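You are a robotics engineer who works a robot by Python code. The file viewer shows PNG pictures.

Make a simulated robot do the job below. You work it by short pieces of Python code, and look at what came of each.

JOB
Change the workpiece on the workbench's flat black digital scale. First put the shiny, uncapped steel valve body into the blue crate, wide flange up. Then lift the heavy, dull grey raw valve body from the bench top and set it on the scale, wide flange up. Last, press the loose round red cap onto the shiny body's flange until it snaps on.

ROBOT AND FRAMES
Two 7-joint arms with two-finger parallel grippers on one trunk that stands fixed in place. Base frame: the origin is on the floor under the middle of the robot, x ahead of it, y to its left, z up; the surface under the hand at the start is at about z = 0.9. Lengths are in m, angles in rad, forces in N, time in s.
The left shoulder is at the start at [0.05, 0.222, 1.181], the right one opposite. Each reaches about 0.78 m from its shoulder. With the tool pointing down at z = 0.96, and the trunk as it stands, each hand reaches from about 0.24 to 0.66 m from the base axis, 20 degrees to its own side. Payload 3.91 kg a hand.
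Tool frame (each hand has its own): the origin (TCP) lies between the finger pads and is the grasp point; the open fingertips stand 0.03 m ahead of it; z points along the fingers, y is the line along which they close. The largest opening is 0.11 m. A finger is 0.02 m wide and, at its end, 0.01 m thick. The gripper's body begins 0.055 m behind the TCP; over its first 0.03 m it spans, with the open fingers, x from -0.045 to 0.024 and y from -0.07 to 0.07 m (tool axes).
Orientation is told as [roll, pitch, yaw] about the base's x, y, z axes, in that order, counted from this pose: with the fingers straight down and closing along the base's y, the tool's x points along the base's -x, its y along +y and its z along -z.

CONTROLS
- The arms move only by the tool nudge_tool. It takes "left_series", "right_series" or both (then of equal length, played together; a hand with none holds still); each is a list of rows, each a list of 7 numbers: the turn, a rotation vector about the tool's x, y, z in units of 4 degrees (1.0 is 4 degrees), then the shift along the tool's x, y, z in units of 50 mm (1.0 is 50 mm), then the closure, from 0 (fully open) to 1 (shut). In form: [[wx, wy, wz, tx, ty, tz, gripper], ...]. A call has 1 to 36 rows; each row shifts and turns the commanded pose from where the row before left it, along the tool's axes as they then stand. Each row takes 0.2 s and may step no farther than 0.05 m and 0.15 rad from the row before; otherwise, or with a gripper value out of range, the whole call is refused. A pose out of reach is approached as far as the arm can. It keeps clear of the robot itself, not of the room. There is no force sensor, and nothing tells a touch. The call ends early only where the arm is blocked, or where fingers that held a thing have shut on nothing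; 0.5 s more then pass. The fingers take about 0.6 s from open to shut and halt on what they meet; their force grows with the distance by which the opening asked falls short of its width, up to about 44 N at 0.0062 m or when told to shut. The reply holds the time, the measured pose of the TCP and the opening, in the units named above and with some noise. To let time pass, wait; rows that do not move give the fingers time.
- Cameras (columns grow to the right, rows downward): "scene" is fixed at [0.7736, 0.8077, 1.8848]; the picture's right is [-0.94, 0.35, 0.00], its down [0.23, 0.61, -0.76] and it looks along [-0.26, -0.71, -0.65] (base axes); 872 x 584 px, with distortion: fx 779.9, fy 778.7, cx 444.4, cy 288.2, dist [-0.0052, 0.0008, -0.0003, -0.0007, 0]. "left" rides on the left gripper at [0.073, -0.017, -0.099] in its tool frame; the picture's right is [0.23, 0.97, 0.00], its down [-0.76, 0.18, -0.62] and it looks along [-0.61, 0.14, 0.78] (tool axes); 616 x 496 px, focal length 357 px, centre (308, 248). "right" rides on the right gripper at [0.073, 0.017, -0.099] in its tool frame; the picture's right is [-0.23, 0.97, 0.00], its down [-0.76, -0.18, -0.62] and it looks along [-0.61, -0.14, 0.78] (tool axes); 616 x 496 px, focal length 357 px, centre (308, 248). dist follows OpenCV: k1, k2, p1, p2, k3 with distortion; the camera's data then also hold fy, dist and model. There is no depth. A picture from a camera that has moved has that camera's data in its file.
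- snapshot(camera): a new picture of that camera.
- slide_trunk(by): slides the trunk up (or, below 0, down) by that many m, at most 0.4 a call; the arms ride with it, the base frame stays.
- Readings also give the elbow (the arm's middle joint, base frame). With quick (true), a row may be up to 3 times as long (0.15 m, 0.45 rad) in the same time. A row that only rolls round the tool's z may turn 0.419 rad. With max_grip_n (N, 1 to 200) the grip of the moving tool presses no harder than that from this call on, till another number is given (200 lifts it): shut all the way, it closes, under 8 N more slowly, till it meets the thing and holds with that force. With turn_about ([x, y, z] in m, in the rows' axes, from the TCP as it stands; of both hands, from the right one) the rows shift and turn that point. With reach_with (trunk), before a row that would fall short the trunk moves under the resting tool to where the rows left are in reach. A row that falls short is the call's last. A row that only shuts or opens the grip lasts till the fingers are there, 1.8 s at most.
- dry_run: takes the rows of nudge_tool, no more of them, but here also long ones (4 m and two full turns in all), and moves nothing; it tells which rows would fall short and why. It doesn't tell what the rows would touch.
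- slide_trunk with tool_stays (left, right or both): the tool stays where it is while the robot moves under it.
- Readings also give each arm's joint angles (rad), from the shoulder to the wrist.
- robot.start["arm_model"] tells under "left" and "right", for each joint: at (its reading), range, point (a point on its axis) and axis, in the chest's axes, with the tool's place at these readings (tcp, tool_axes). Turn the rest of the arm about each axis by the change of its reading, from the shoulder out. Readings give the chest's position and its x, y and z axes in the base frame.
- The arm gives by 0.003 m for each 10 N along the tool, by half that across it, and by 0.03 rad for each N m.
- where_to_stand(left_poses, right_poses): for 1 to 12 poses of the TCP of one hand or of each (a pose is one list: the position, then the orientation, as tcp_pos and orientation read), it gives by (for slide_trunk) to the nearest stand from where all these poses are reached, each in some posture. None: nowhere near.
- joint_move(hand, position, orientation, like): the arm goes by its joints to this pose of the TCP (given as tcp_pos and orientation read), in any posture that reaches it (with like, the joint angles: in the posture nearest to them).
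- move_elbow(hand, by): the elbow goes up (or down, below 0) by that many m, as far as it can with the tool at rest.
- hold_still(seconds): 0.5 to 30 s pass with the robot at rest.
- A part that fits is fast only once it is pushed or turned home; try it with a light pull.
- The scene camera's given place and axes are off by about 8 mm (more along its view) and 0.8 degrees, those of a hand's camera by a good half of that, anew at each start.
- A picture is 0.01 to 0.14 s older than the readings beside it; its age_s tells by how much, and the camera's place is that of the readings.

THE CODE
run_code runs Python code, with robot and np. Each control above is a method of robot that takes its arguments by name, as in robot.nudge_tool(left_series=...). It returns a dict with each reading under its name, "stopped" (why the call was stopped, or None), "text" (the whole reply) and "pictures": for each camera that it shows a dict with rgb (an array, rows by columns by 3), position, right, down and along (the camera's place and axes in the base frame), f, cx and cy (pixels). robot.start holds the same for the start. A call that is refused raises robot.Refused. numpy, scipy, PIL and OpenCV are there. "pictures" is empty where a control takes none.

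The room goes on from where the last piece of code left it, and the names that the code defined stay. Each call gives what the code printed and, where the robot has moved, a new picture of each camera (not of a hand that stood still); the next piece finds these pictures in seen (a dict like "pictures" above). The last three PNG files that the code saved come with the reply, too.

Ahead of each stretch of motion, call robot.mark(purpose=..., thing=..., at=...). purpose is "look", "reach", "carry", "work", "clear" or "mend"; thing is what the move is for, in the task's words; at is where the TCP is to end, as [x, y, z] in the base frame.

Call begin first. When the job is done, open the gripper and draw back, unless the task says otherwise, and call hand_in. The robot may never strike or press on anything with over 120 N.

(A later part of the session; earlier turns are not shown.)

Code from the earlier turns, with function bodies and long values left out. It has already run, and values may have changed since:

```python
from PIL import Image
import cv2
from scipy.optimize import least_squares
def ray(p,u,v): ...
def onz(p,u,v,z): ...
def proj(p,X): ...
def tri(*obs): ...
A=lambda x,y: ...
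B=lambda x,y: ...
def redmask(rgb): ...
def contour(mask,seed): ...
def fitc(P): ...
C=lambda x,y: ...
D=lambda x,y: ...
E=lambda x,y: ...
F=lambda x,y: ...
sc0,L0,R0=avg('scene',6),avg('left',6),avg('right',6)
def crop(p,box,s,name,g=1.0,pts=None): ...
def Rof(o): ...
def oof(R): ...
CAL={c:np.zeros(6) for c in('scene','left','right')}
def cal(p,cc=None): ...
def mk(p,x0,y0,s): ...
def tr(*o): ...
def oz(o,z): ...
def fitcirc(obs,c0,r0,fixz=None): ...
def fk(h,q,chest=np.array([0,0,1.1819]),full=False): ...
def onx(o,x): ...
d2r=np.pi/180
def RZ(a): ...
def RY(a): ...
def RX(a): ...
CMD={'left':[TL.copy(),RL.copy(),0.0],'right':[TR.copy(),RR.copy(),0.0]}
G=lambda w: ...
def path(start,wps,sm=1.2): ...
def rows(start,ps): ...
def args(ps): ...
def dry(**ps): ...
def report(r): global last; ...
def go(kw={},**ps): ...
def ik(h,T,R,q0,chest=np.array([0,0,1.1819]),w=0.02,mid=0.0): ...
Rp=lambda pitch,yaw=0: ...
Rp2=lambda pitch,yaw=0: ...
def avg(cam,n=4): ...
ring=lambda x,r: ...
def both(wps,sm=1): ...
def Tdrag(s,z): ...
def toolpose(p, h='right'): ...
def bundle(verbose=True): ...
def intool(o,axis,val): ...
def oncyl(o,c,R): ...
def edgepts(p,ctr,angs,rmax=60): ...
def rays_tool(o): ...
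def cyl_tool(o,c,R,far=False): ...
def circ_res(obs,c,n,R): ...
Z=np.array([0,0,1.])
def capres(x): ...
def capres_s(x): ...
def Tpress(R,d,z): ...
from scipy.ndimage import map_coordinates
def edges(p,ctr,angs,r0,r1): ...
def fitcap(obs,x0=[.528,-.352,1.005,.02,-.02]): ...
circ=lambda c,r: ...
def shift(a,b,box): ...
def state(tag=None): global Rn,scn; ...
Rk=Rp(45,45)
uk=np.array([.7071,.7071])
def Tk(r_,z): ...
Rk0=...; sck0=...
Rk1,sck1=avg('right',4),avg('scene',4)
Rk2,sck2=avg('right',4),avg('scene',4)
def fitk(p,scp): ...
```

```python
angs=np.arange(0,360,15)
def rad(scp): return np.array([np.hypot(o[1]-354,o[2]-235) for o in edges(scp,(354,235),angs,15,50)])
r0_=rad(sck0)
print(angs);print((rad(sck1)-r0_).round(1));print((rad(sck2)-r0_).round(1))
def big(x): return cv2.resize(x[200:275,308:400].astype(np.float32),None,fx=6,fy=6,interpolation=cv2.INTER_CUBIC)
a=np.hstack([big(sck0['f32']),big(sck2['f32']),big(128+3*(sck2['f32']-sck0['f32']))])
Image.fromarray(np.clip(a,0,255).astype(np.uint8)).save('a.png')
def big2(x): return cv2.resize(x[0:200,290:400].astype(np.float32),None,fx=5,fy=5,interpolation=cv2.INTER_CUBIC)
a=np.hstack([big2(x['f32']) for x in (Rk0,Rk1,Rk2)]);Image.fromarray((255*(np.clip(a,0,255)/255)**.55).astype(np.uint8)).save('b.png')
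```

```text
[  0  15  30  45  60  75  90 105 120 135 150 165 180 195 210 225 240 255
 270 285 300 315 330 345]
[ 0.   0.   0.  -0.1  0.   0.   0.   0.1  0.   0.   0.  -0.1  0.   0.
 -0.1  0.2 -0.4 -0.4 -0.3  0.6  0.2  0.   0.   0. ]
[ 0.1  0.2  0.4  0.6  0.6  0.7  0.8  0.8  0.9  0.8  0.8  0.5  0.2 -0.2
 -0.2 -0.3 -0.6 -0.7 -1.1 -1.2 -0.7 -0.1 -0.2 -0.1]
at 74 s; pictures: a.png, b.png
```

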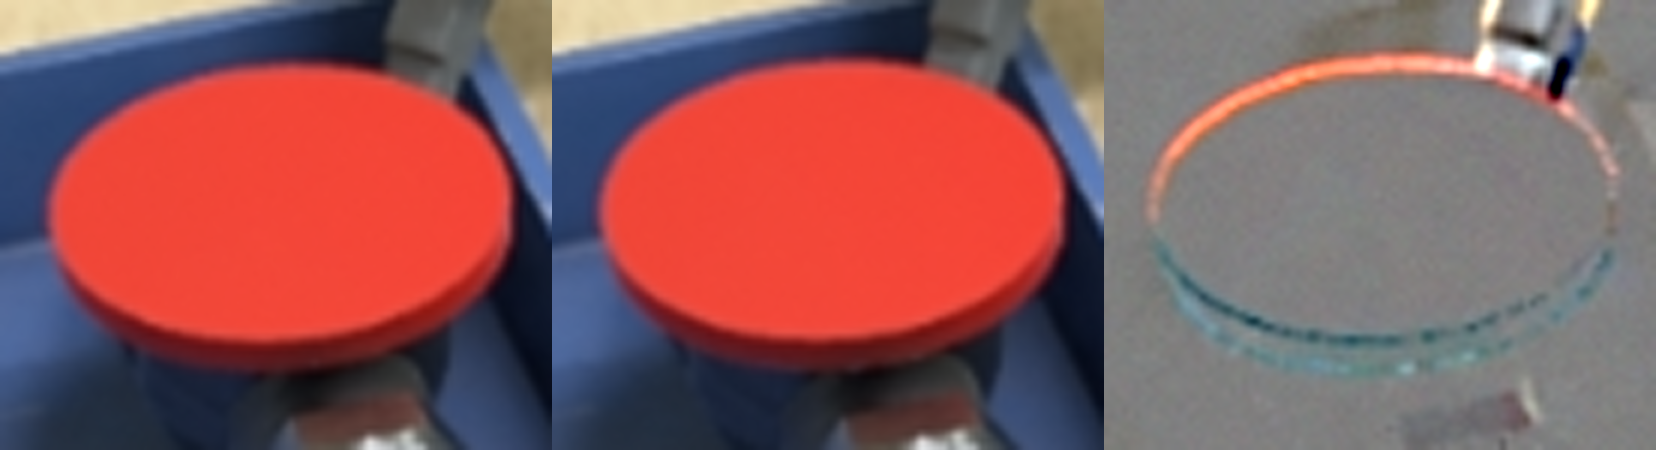

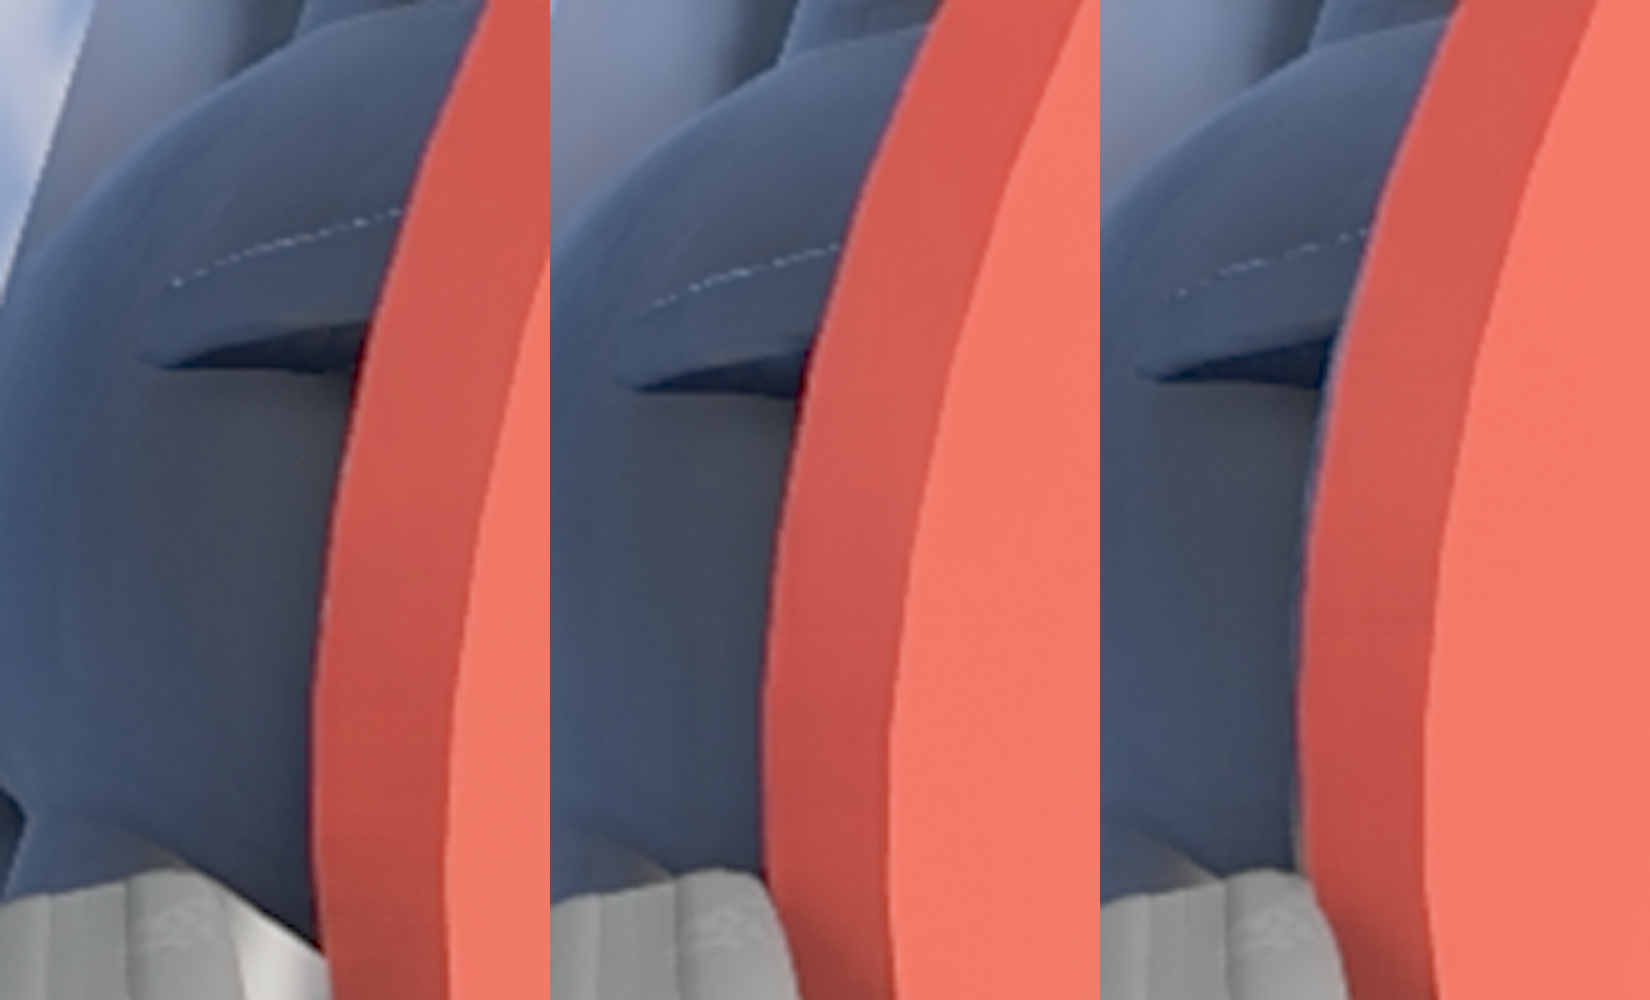

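```python
def topring(p,x,angs,w=3.0,dz=0):
    """subpixel edge points next to the projected top circle"""
    n=np.array([x[3],x[4],1]);n/=np.linalg.norm(n);e1=np.cross([0,1,0],n);e1/=np.linalg.norm(e1);e2=np.cross(n,e1);out=[]
    f=p['f32'].astype(np.float32);P_=cal(p);Y=f[...,0]
    for a in angs*d2r:
        q=proj(P_,[x[:3]+dz*n+.0708*(np.cos(b)*e1+np.sin(b)*e2) for b in(a,a+.01)]);t=q[1]-q[0];nn=np.array([t[1],-t[0]])/np.linalg.norm(t)
        if q[0,1]<w+1: out.append(None);continue
        s=np.arange(-w,w+.01,.1);v=map_coordinates(Y,[q[0,1]+s*nn[1],q[0,0]+s*nn[0]],order=1)
        fr=np.clip(np.mean((v-v[-3:].mean())/(v[:3].mean()-v[-3:].mean())),0,1);s0=-w+2*w*fr
        out.append((p,*(q[0]+s0*nn)))
    return out
x0=np.array([.5265,-.351,1.001,0,0]);angs=np.arange(0,360,6)
base=np.array(circ_res(topring(sck0,x0,angs,2.6),x0[:3],Z,.0708))
for nm,x in (('k1',sck1),('k2',sck2)):
    dd=np.array(circ_res(topring(x,x0,angs,2.6),x0[:3],Z,.0708))-base
    print(nm,dict(zip(angs[::5].tolist(),dd.reshape(-1,5).mean(1).round(2).tolist())))
def phase(p,x):
    angs=np.r_[np.arange(-110,40,.7),np.arange(165,245,.7)];ob=topring(p,np.array(x),angs,3);k=[i for i,o in enumerate(ob) if o];ob=[ob[i] for i in k];angs=angs[k]
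    s=least_squares(lambda y:circ_res(ob,y[:3],[y[3],y[4],1],.0708),x);rs=s.fun
    best=sorted([(abs(np.mean(rs*np.exp(-1j*N*angs*d2r))),N) for N in range(20,66)])[-2:]
    N=best[-1][1];return s.x.round(4),np.round(best,3).tolist(),round(-np.angle(np.mean(rs*np.exp(-1j*N*angs*d2r)))/N/d2r,2)
print(phase(Rk0,[.5276,-.3503,1.0017,-.0018,-.0024]));print(phase(Rk1,[.5273,-.3497,1.0013,-.0032,-.0022]));print(phase(Rk2,[.527,-.3496,1.0031,-.0051,.0107]))
```

```text
k1 {0: 0.01, 30: 0.02, 60: 0.01, 90: 0.02, 120: 0.0, 150: -0.0, 180: -0.01, 210: -0.08, 240: 0.01, 270: 0.0, 300: 0.0, 330: 0.0}
k2 {0: -0.2, 30: -0.25, 60: -0.21, 90: -0.18, 120: -0.02, 150: 0.07, 180: 0.21, 210: 0.36, 240: 0.55, 270: 0.57, 300: 0.48, 330: 0.15}
(array([ 0.5277, -0.3503,  1.0016, -0.0028, -0.0022]), [[0.031, 39.0], [0.045, 40.0]], np.float64(-0.61))
(array([ 0.5273, -0.3497,  1.0013, -0.0037, -0.0019]), [[0.03, 39.0], [0.045, 40.0]], np.float64(-0.57))
(array([ 0.5273, -0.3498,  1.0029, -0.0068,  0.0102]), [[0.036, 39.0], [0.058, 40.0]], np.float64(0.45))
at 74 s; pictures: none, as the robot has not moved
```

```python
robot.mark(purpose='work',thing='round red cap',at=Tk(.07,.988).tolist())
r=go(right=[[Tk(*x),Rk,1] for x in((.066,.990),(.070,.988))])
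Rk3,sck3=avg('right',4),avg('scene',4);print(toolpose(Rk3)[0]-CMD['right'][0])
fitk(Rk3,sck3)
def phase2(p,x):
    for i in range(2): x=phase(p,x)[0]
    return phase(p,x)
print(phase2(Rk3,[.5274,-.350,1.0014,-.003,-.002]))
dd=np.array(circ_res(topring(sck3,x0,angs,2.6),x0[:3],Z,.0708))-base
print(dict(zip(angs[::5].tolist(),dd.reshape(-1,5).mean(1).round(2).tolist())))
```

```text
t 75.3 stopped None chest [-0.0002, -0.0007, 1.18]
left [0.4696 0.12   1.1303] [-0.144, -0.103, 0.013] w 0.0979 err mm [-0.4 -0.   0.3] deg [-0.2  0.  -0.1] q [1.916, 0.627, -1.592, 1.642, -1.295, 1.555, -2.101] elbow [0.2881, 0.3807, 1.2632]
right [ 0.4575 -0.4205  1.0019] [0.781, -0.002, -0.79] w 0.0 err mm [ 0.7  0.7 -0.6] deg [-0.3  0.1 -0.3] q [-0.473, 1.632, 0.279, 1.641, 2.264, -0.833, 0.564] elbow [0.0793, -0.5148, 1.1928]
[-0.00043746  0.00127951 -0.002635  ]
cap [ 0.5277 -0.3494  1.002  -0.0012 -0.0017] 0.12 finger corner r 0.0725 below skirt 0.0048
[[393.0, 232.0], [387.6, 219.8], [362.0, 209.9], [354.0, 209.9], [328.2, 217.1], [315.9, 232.0], [354.0, 259.8]] body (array([-0.02,  0.03], dtype=float32), 0.999)
(array([ 0.5276, -0.3494,  1.002 , -0.0022, -0.0017]), [[0.035, 41.0], [0.051, 40.0]], np.float64(-0.27))
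{0: -0.18, 30: -0.22, 60: -0.31, 90: -0.32, 120: -0.1, 150: 0.07, 180: 0.17, 210: 0.21, 240: 0.27, 270: 0.27, 300: 0.22, 330: 0.05}
at 75 s; pictures: scene, right
```

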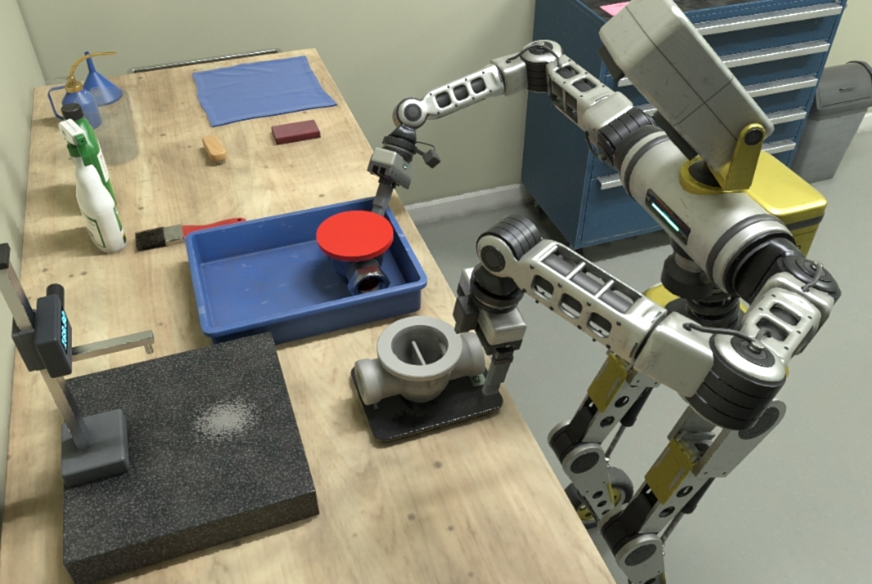

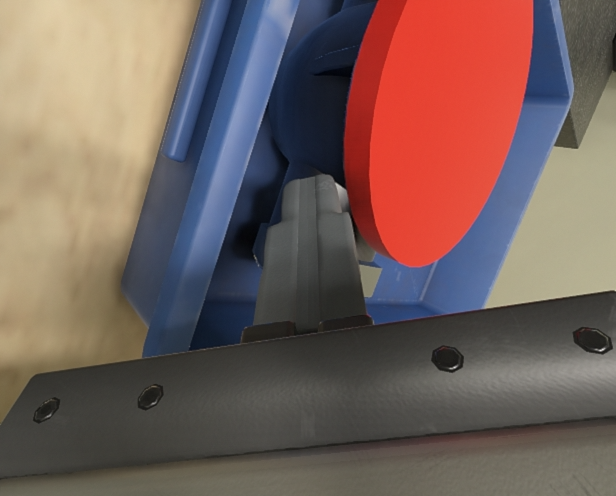

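```python
a=np.hstack([big2(x['f32']) for x in (Rk0,Rk1,Rk3)]);Image.fromarray((255*(np.clip(a,0,255)/255)**.55).astype(np.uint8)).save('b.png')
# features in Rk3 with rough heights
feats=[((316,73),.955),((175,157),.945),((377,267),.978),((371,295),.978),((572,92),.972),((578,144),.897),((122,289),.897),((254,250),.944),((278,166),.94),((338,7),.945),((363,296),.978),((388,272),.9),((487,305),.972)]
def gray(p): return (255*(np.clip(p['f32'][...,1:].mean(2),0,255)/255)**.6).astype(np.uint8)
uv=np.array([f[0] for f in feats],np.float32);X=np.array([onz(cal(Rk3),*f[0],f[1]) for f in feats]);print(X.round(3))
crop(Rk3,(100,0,616,340),3,'a.png',.7,uv)
def reg(p):
    init=proj(cal(p),X).astype(np.float32)
    q,st,er=cv2.calcOpticalFlowPyrLK(gray(Rk3),gray(p),uv.reshape(-1,1,2),init.reshape(-1,1,2).copy(),winSize=(11,11),maxLevel=0,flags=cv2.OPTFLOW_USE_INITIAL_FLOW,minEigThreshold=1e-6);q=q[:,0]
    def f(d): return np.r_[(proj(cal(p,{'right':CAL['right']+d}),X)-q).ravel()/.2,d/([.003]*3+[.005]*3)]
    s=least_squares(f,np.zeros(6),loss='soft_l1',x_scale=.001);print('  d',(s.x*1000).round(1),'res',(s.fun[:-6]*.2).round(1))
    return cal(p,{'right':s.x})
for nm,p_ in (('k0',Rk0),('k1',Rk1),('k2',Rk2)):
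    print(nm);fitk(reg(p_),sck0)
print('k3');fitk(Rk3,sck3)
```

```text
[[ 0.474 -0.354  0.955]
 [ 0.429 -0.407  0.945]
 [ 0.542 -0.429  0.978]
 [ 0.547 -0.445  0.978]
 [ 0.812 -0.206  0.972]
 [ 1.37  -0.076  0.897]
 [ 0.445 -0.481  0.897]
 [ 0.481 -0.438  0.944]
 [ 0.483 -0.395  0.94 ]
 [ 0.483 -0.319  0.945]
 [ 0.538 -0.446  0.978]
 [ 0.708 -0.449  0.9  ]
 [ 0.833 -0.453  0.972]]
k0
  d [ 0.7 -0.4  0.4  1.7 -4.9  2. ] res [-0.8 -0.1 -0.7  0.2 -0.4 -0.1  0.1 -0.4  0.8  0.9 -0.1  0.1  0.7  0.1
  0.4 -1.1  1.3  4.3 -0.1 -0.9  7.6  4.  -7.1 -3.6 -0.5  4.1]
cap [ 0.5281 -0.3498  1.0011  0.0031 -0.0043] 0.14 finger corner r 0.0713 below skirt 0.0099
[[393.0, 232.0], [387.5, 219.8], [361.9, 210.2], [354.0, 210.3], [328.5, 217.3], [316.0, 232.0], [354.0, 260.0]] body (array([0., 0.], dtype=float32), 1.0)
k1
  d [-0.6  0.5  0.4  1.7 -1.4  1.5] res [ 0.7 -0.5  0.7  0.1  0.9 -0.6 -0.8  4.6 -0.1 -0.5  0.3 -0.1 -0.1  0.1
  0.3 -3.3 -0.6  2.4 -0.1  0.  -4.5 -0.1 -0.   0.9 -0.2  2. ]
cap [ 0.5272 -0.3503  1.0007 -0.0015 -0.0043] 0.12 finger corner r 0.0684 below skirt 0.0027
[[393.0, 232.0], [387.5, 219.8], [361.9, 210.2], [354.0, 210.3], [328.5, 217.3], [316.0, 232.0], [354.0, 260.0]] body (array([0., 0.], dtype=float32), 1.0)
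k2
  d [-1.5 -0.3 -0.  -0.9  3.3  0.3] res [ 2.90e+00 -2.00e-01  2.60e+00 -6.00e-01  1.50e+00 -1.10e+00 -2.50e+00
  1.00e+01 -1.00e-01 -7.00e-01  4.00e-01 -0.00e+00 -3.13e+01  1.23e+02
  3.00e-01 -2.90e+00 -5.00e-01  2.00e-01 -2.00e-01  1.30e+00 -5.60e+00
  1.05e+01  1.30e+00 -2.40e+00 -2.00e-01  3.00e-01]
cap [ 0.5262 -0.3498  1.0025 -0.0085  0.0107] 0.13 finger corner r 0.0681 below skirt 0.0024
[[393.0, 232.0], [387.5, 219.8], [361.9, 210.2], [354.0, 210.3], [328.5, 217.3], [316.0, 232.0], [354.0, 260.0]] body (array([0., 0.], dtype=float32), 1.0)
k3
cap [ 0.5277 -0.3494  1.002  -0.0012 -0.0017] 0.12 finger corner r 0.0725 below skirt 0.0048
[[393.0, 232.0], [387.6, 219.8], [362.0, 209.9], [354.0, 209.9], [328.2, 217.1], [315.9, 232.0], [354.0, 259.8]] body (array([-0.02,  0.03], dtype=float32), 0.999)
at 75 s; pictures: b.png, a.png
```

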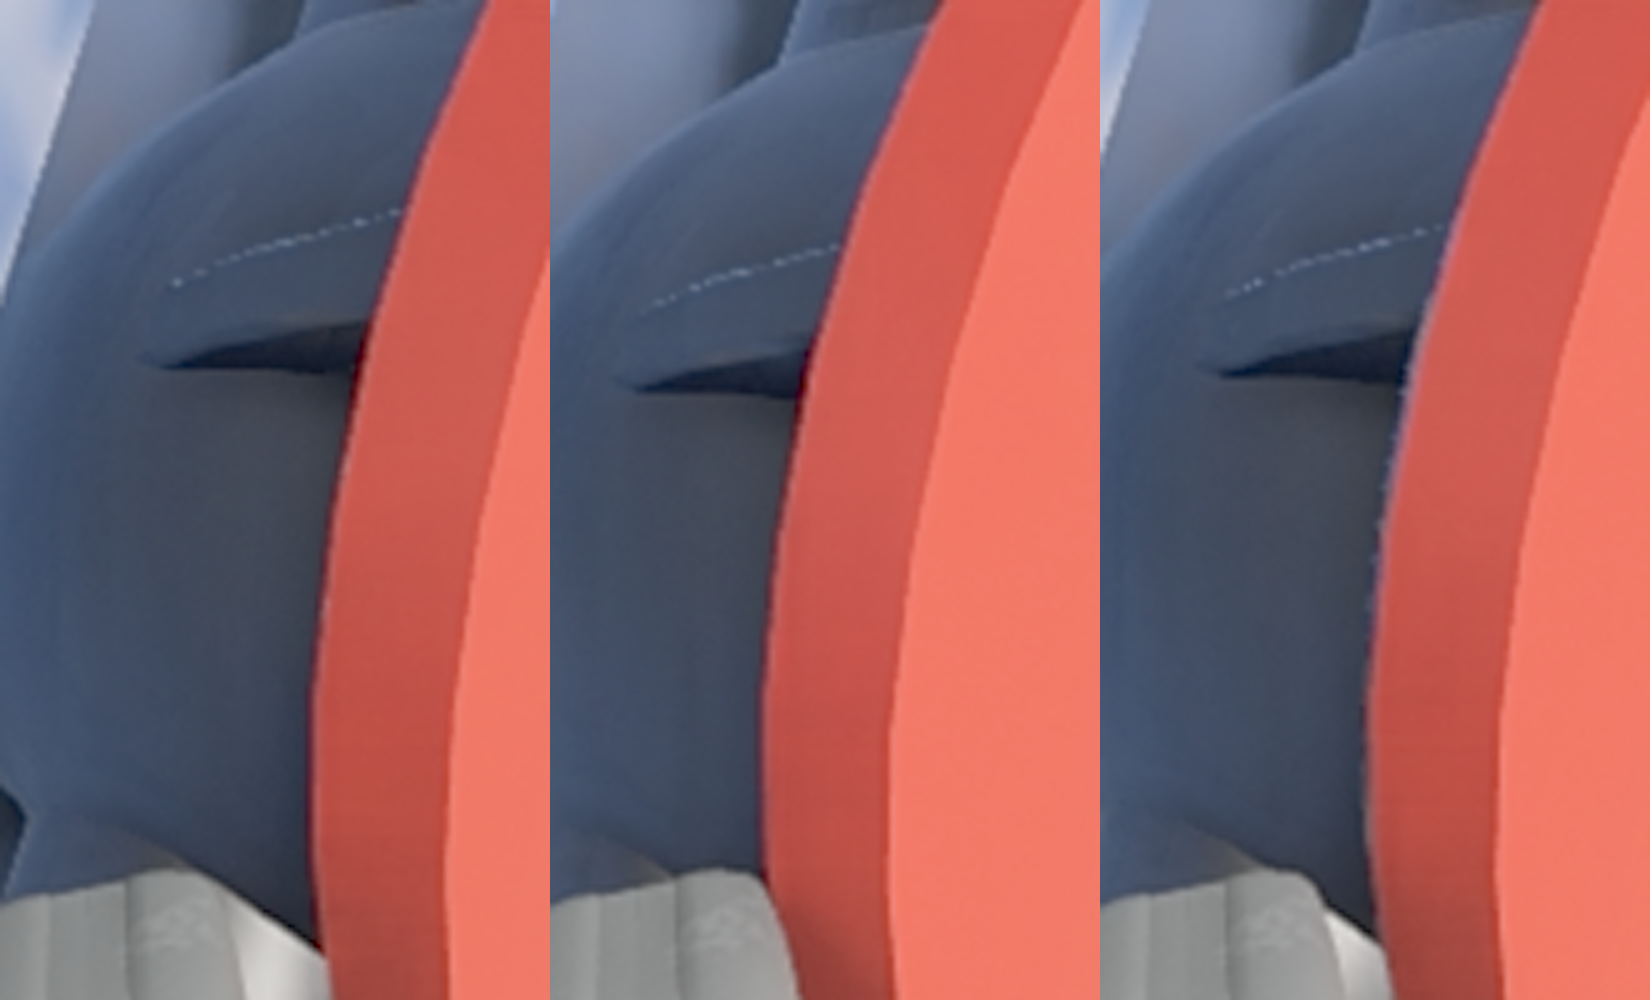

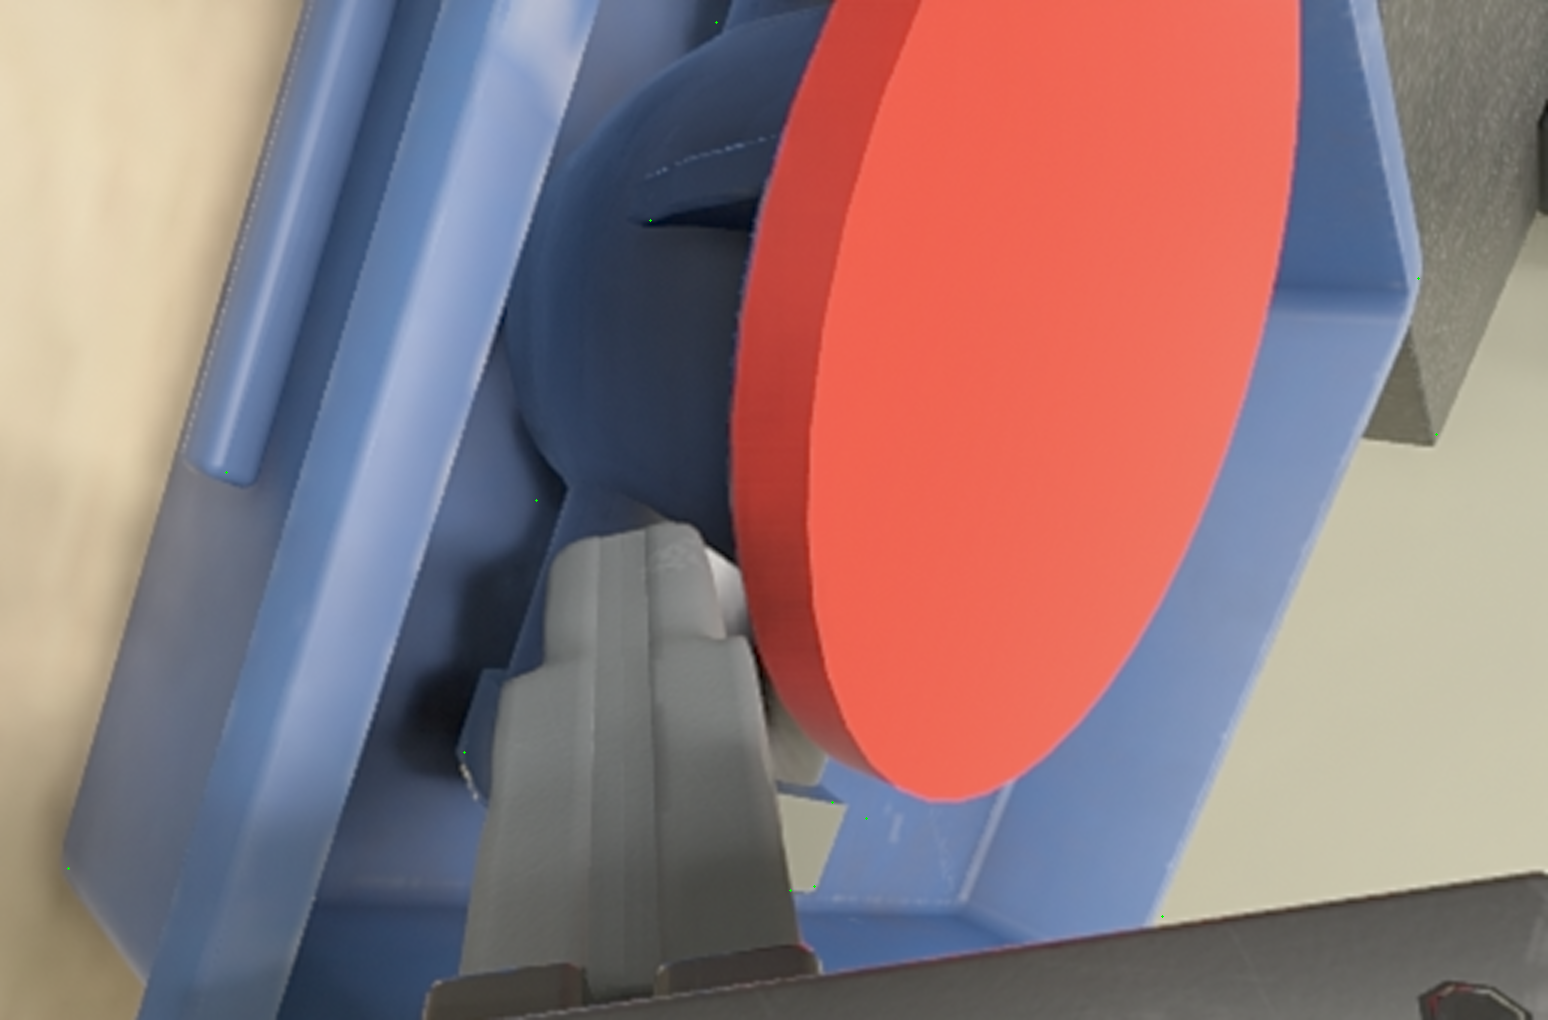

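```python
Rq=Rp(15,40)
Tq=lambda z,d=0:np.r_[np.array([.5265,-.3505])+d*np.array([.77,.64]),z]-Rq@[0,-.009,.03]
p=path(CMD['right'],[(Tk(.083,.996),Rk,1,1),(Tk(.083,1.03),Rk,1,2),(Tq(1.02),Rq,1,5),(Tq(1.004),Rq,1,2),(Tq(.981,.001),Rq,1,4)],1)
p+=[p[-1]]
d=robot.dry_run(**args(dict(right=p)));print(d['text'])
def scdelta(x):
    dd=np.array(circ_res(topring(x,x0,angs,2.6),x0[:3],Z,.0708))-base
    print(dict(zip(angs[::5].tolist(),np.median(dd.reshape(-1,5),1).round(2).tolist())),'body',shift(sck0,x,(345,264,392,294)))
if 'every row' in d['text']:
    robot.mark(purpose='work',thing='round red cap',at=Tq(1.001).tolist())
    r=go(right=p)
    state();scdelta(scn);Rq1,scq1=Rn,scn
    robot.mark(purpose='clear',thing='round red cap',at=Tq(1.06,-.03).tolist())
    r=go(right=path(CMD['right'],[(Tq(1.015),Rq,1,2),(Tq(1.06,-.03),Rq,1,2)],1))
    Rq2,scq2=avg('right',4),avg('scene',6);scdelta(scq2)
```

```text
every row is in reach
t 78.7 stopped None chest [-0.0035, 0.0015, 1.1814]
left [0.4657 0.1216 1.1314] [-0.143, -0.111, 0.013] w 0.0979 err mm [-4.3  1.6  1.4] deg [-0.1 -0.4 -0.1] q [1.915, 0.628, -1.592, 1.644, -1.297, 1.553, -2.1] elbow [0.2892, 0.3819, 1.2663]
right [ 0.5264 -0.3495  1.0332] [0.272, -0.008, -0.874] w 0.0 err mm [-1.6 -0.2 20.9] deg [ 0.  -0.7 -0.1] q [-0.843, 2.339, 0.483, 1.428, 2.304, -0.953, 1.044] elbow [0.2213, -0.4326, 1.3116]
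tcp [ 0.5252 -0.35    1.0316] err [-2.8 -0.8 19.3]
cap (array([ 5.268e-01, -3.513e-01,  1.000e+00,  5.000e-04, -1.800e-03]), np.float64(0.16)) body shift px (array([-0.21,  0.27], dtype=float32), 0.961)
[[392.9, 232.0], [390.0, 245.1], [375.0, 257.0], [354.0, 259.7], [332.5, 257.6], [316.2, 232.0], [328.8, 217.4], [366.2, 211.0]]
{0: 0.26, 30: 0.19, 60: 0.12, 90: 0.08, 120: -0.01, 150: -0.13, 180: -0.11, 210: -0.01, 240: -0.22, 270: -0.08, 300: -0.08, 330: -0.0} body (array([-0.09,  0.1 ], dtype=float32), 0.993)
t 80.4 stopped None chest [-0.0002, -0.0005, 1.1819]
left [0.4685 0.1198 1.1301] [-0.142, -0.105, 0.014] w 0.0979 err mm [-1.5 -0.2  0.1] deg [-0.1 -0.1 -0. ] q [1.916, 0.627, -1.59, 1.642, -1.295, 1.555, -2.101] elbow [0.2892, 0.3819, 1.2663]
right [ 0.5048 -0.372   1.0902] [0.263, -0.002, -0.874] w 0.0 err mm [ 0.7 -2.9 -1.1] deg [-0.  -0.1 -0.1] q [-0.656, 2.271, 0.457, 1.459, 2.292, -1.119, 1.033] elbow [0.1858, -0.444, 1.3263]
{0: 0.2, 30: 0.1, 60: 0.06, 90: 0.01, 120: 0.03, 150: -0.07, 180: -0.16, 210: -0.02, 240: -0.12, 270: -0.12, 300: -0.02, 330: 0.01} body (array([-0.01,  0.05], dtype=float32), 0.996)
at 80 s; pictures: scene, right, b.png
```

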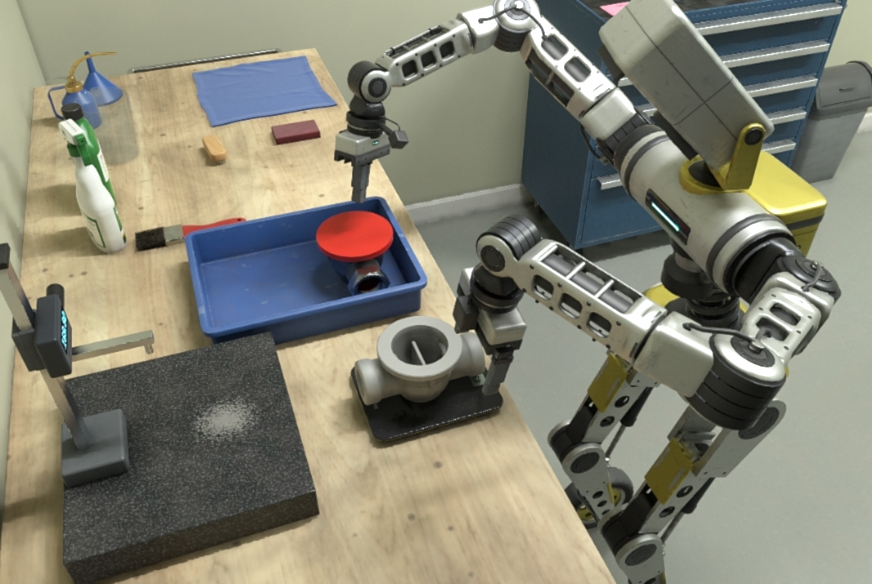

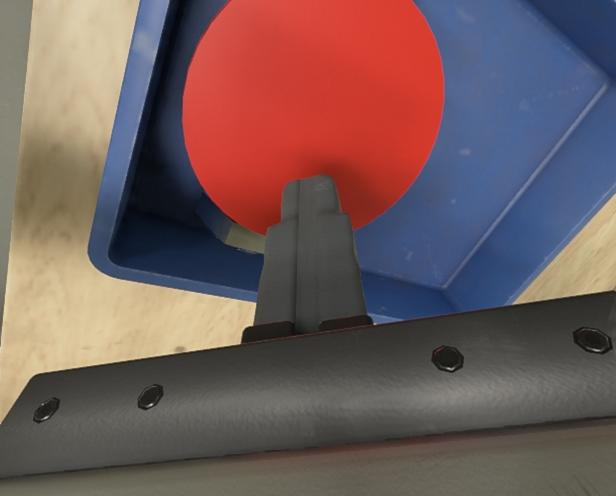

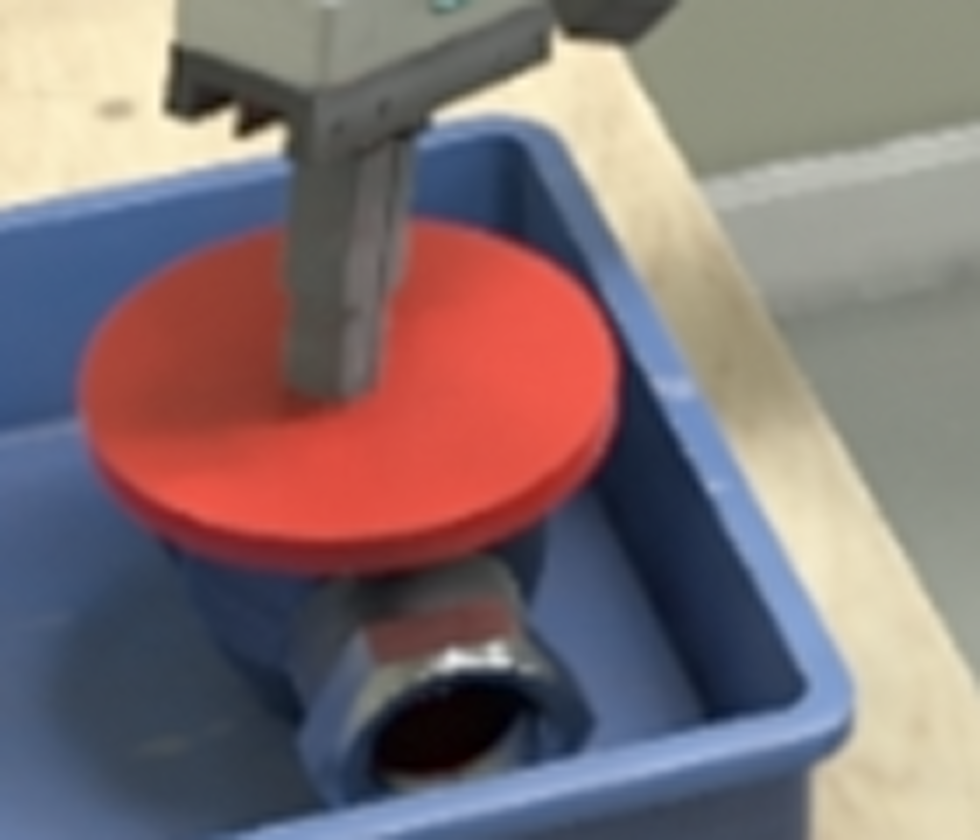

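```python
Tend=np.array([.44,-.40,1.16])
p=path(CMD['right'],[(Tend,Rq,0,4)],1)
d=robot.dry_run(**args(dict(right=p)));print(d['text'])
if 'every row' in d['text']:
    robot.mark(purpose='clear',thing='round red cap',at=Tend.tolist())
    r=go(right=p)
scE=avg('scene',6);scdelta(scE)
Image.fromarray(np.clip(128+1.5*(scE['f32']-sc0['f32']),0,255).astype(np.uint8)).save('a.png')
crop(scE,(290,180,530,460),4,'b.png',.8)
```

```text
every row is in reach
t 82.0 stopped None chest [-0.0001, -0.0005, 1.1819]
left [0.4689 0.12   1.1299] [-0.142, -0.105, 0.014] w 0.0979 err mm [-1.1 -0.  -0.1] deg [-0.1 -0.1 -0. ] q [1.916, 0.627, -1.592, 1.642, -1.297, 1.555, -2.101] elbow [0.2892, 0.3819, 1.2663]
right [ 0.4378 -0.4011  1.161 ] [0.265, -0.001, -0.874] w 0.11 err mm [-2.2 -1.1  1. ] deg [ 0.1 -0.2 -0.1] q [-0.291, 2.121, 0.36, 1.585, 2.225, -1.349, 1.058] elbow [0.1147, -0.4741, 1.3273]
{0: 0.14, 30: 0.09, 60: 0.05, 90: 0.0, 120: 0.02, 150: -0.07, 180: -0.12, 210: -0.03, 240: -0.07, 270: -0.04, 300: -0.01, 330: 0.08} body (array([-0.04,  0.06], dtype=float32), 0.998)
at 82 s; pictures: scene, right, a.png, b.png
```

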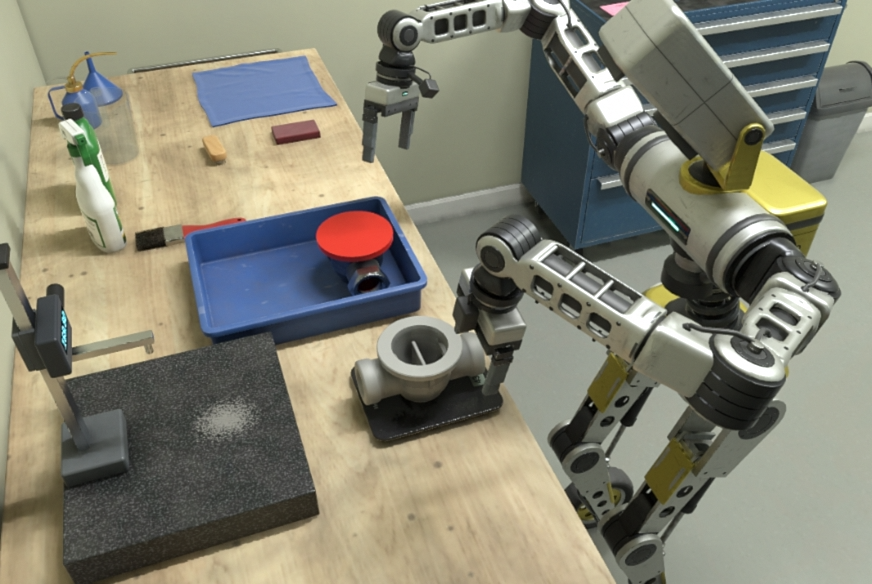

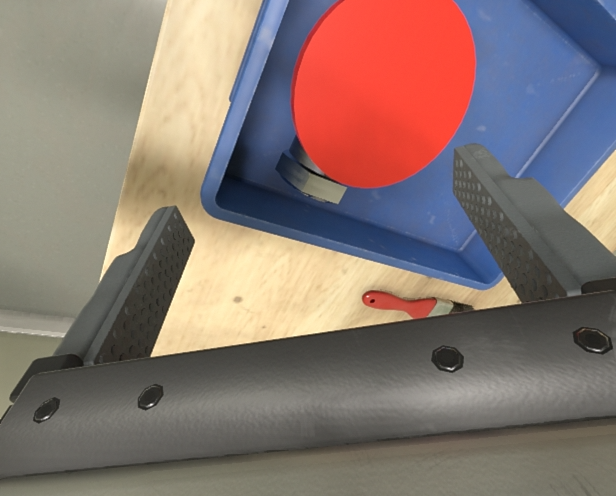

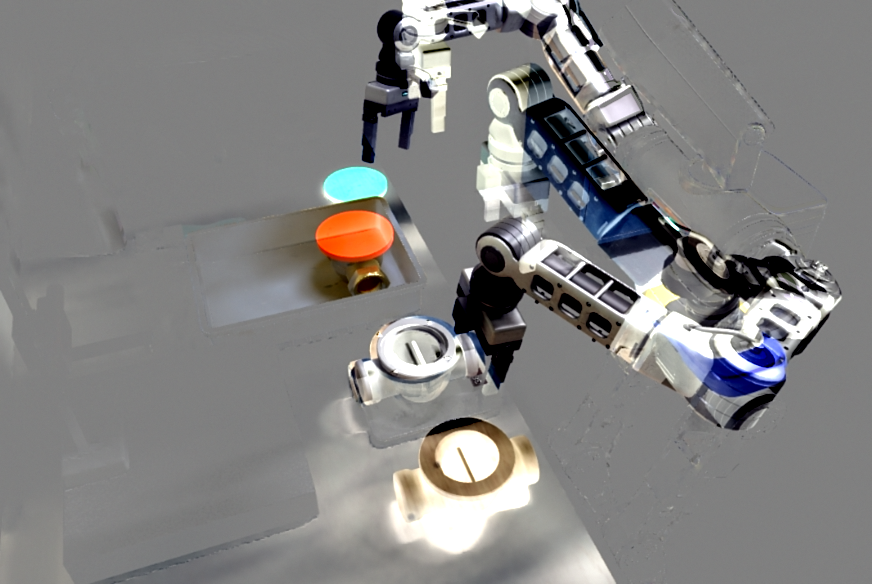

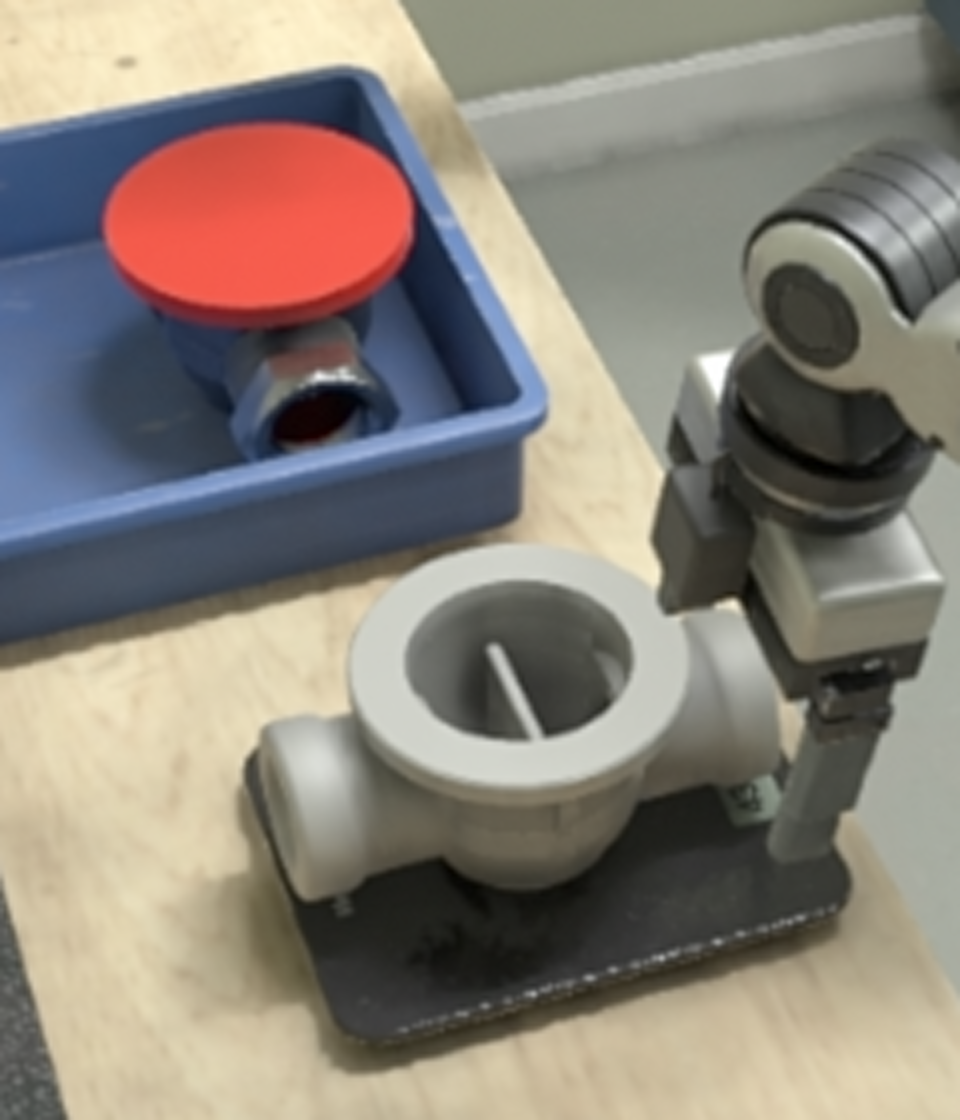

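Request:
hand_in()

```text
Handed in.
```

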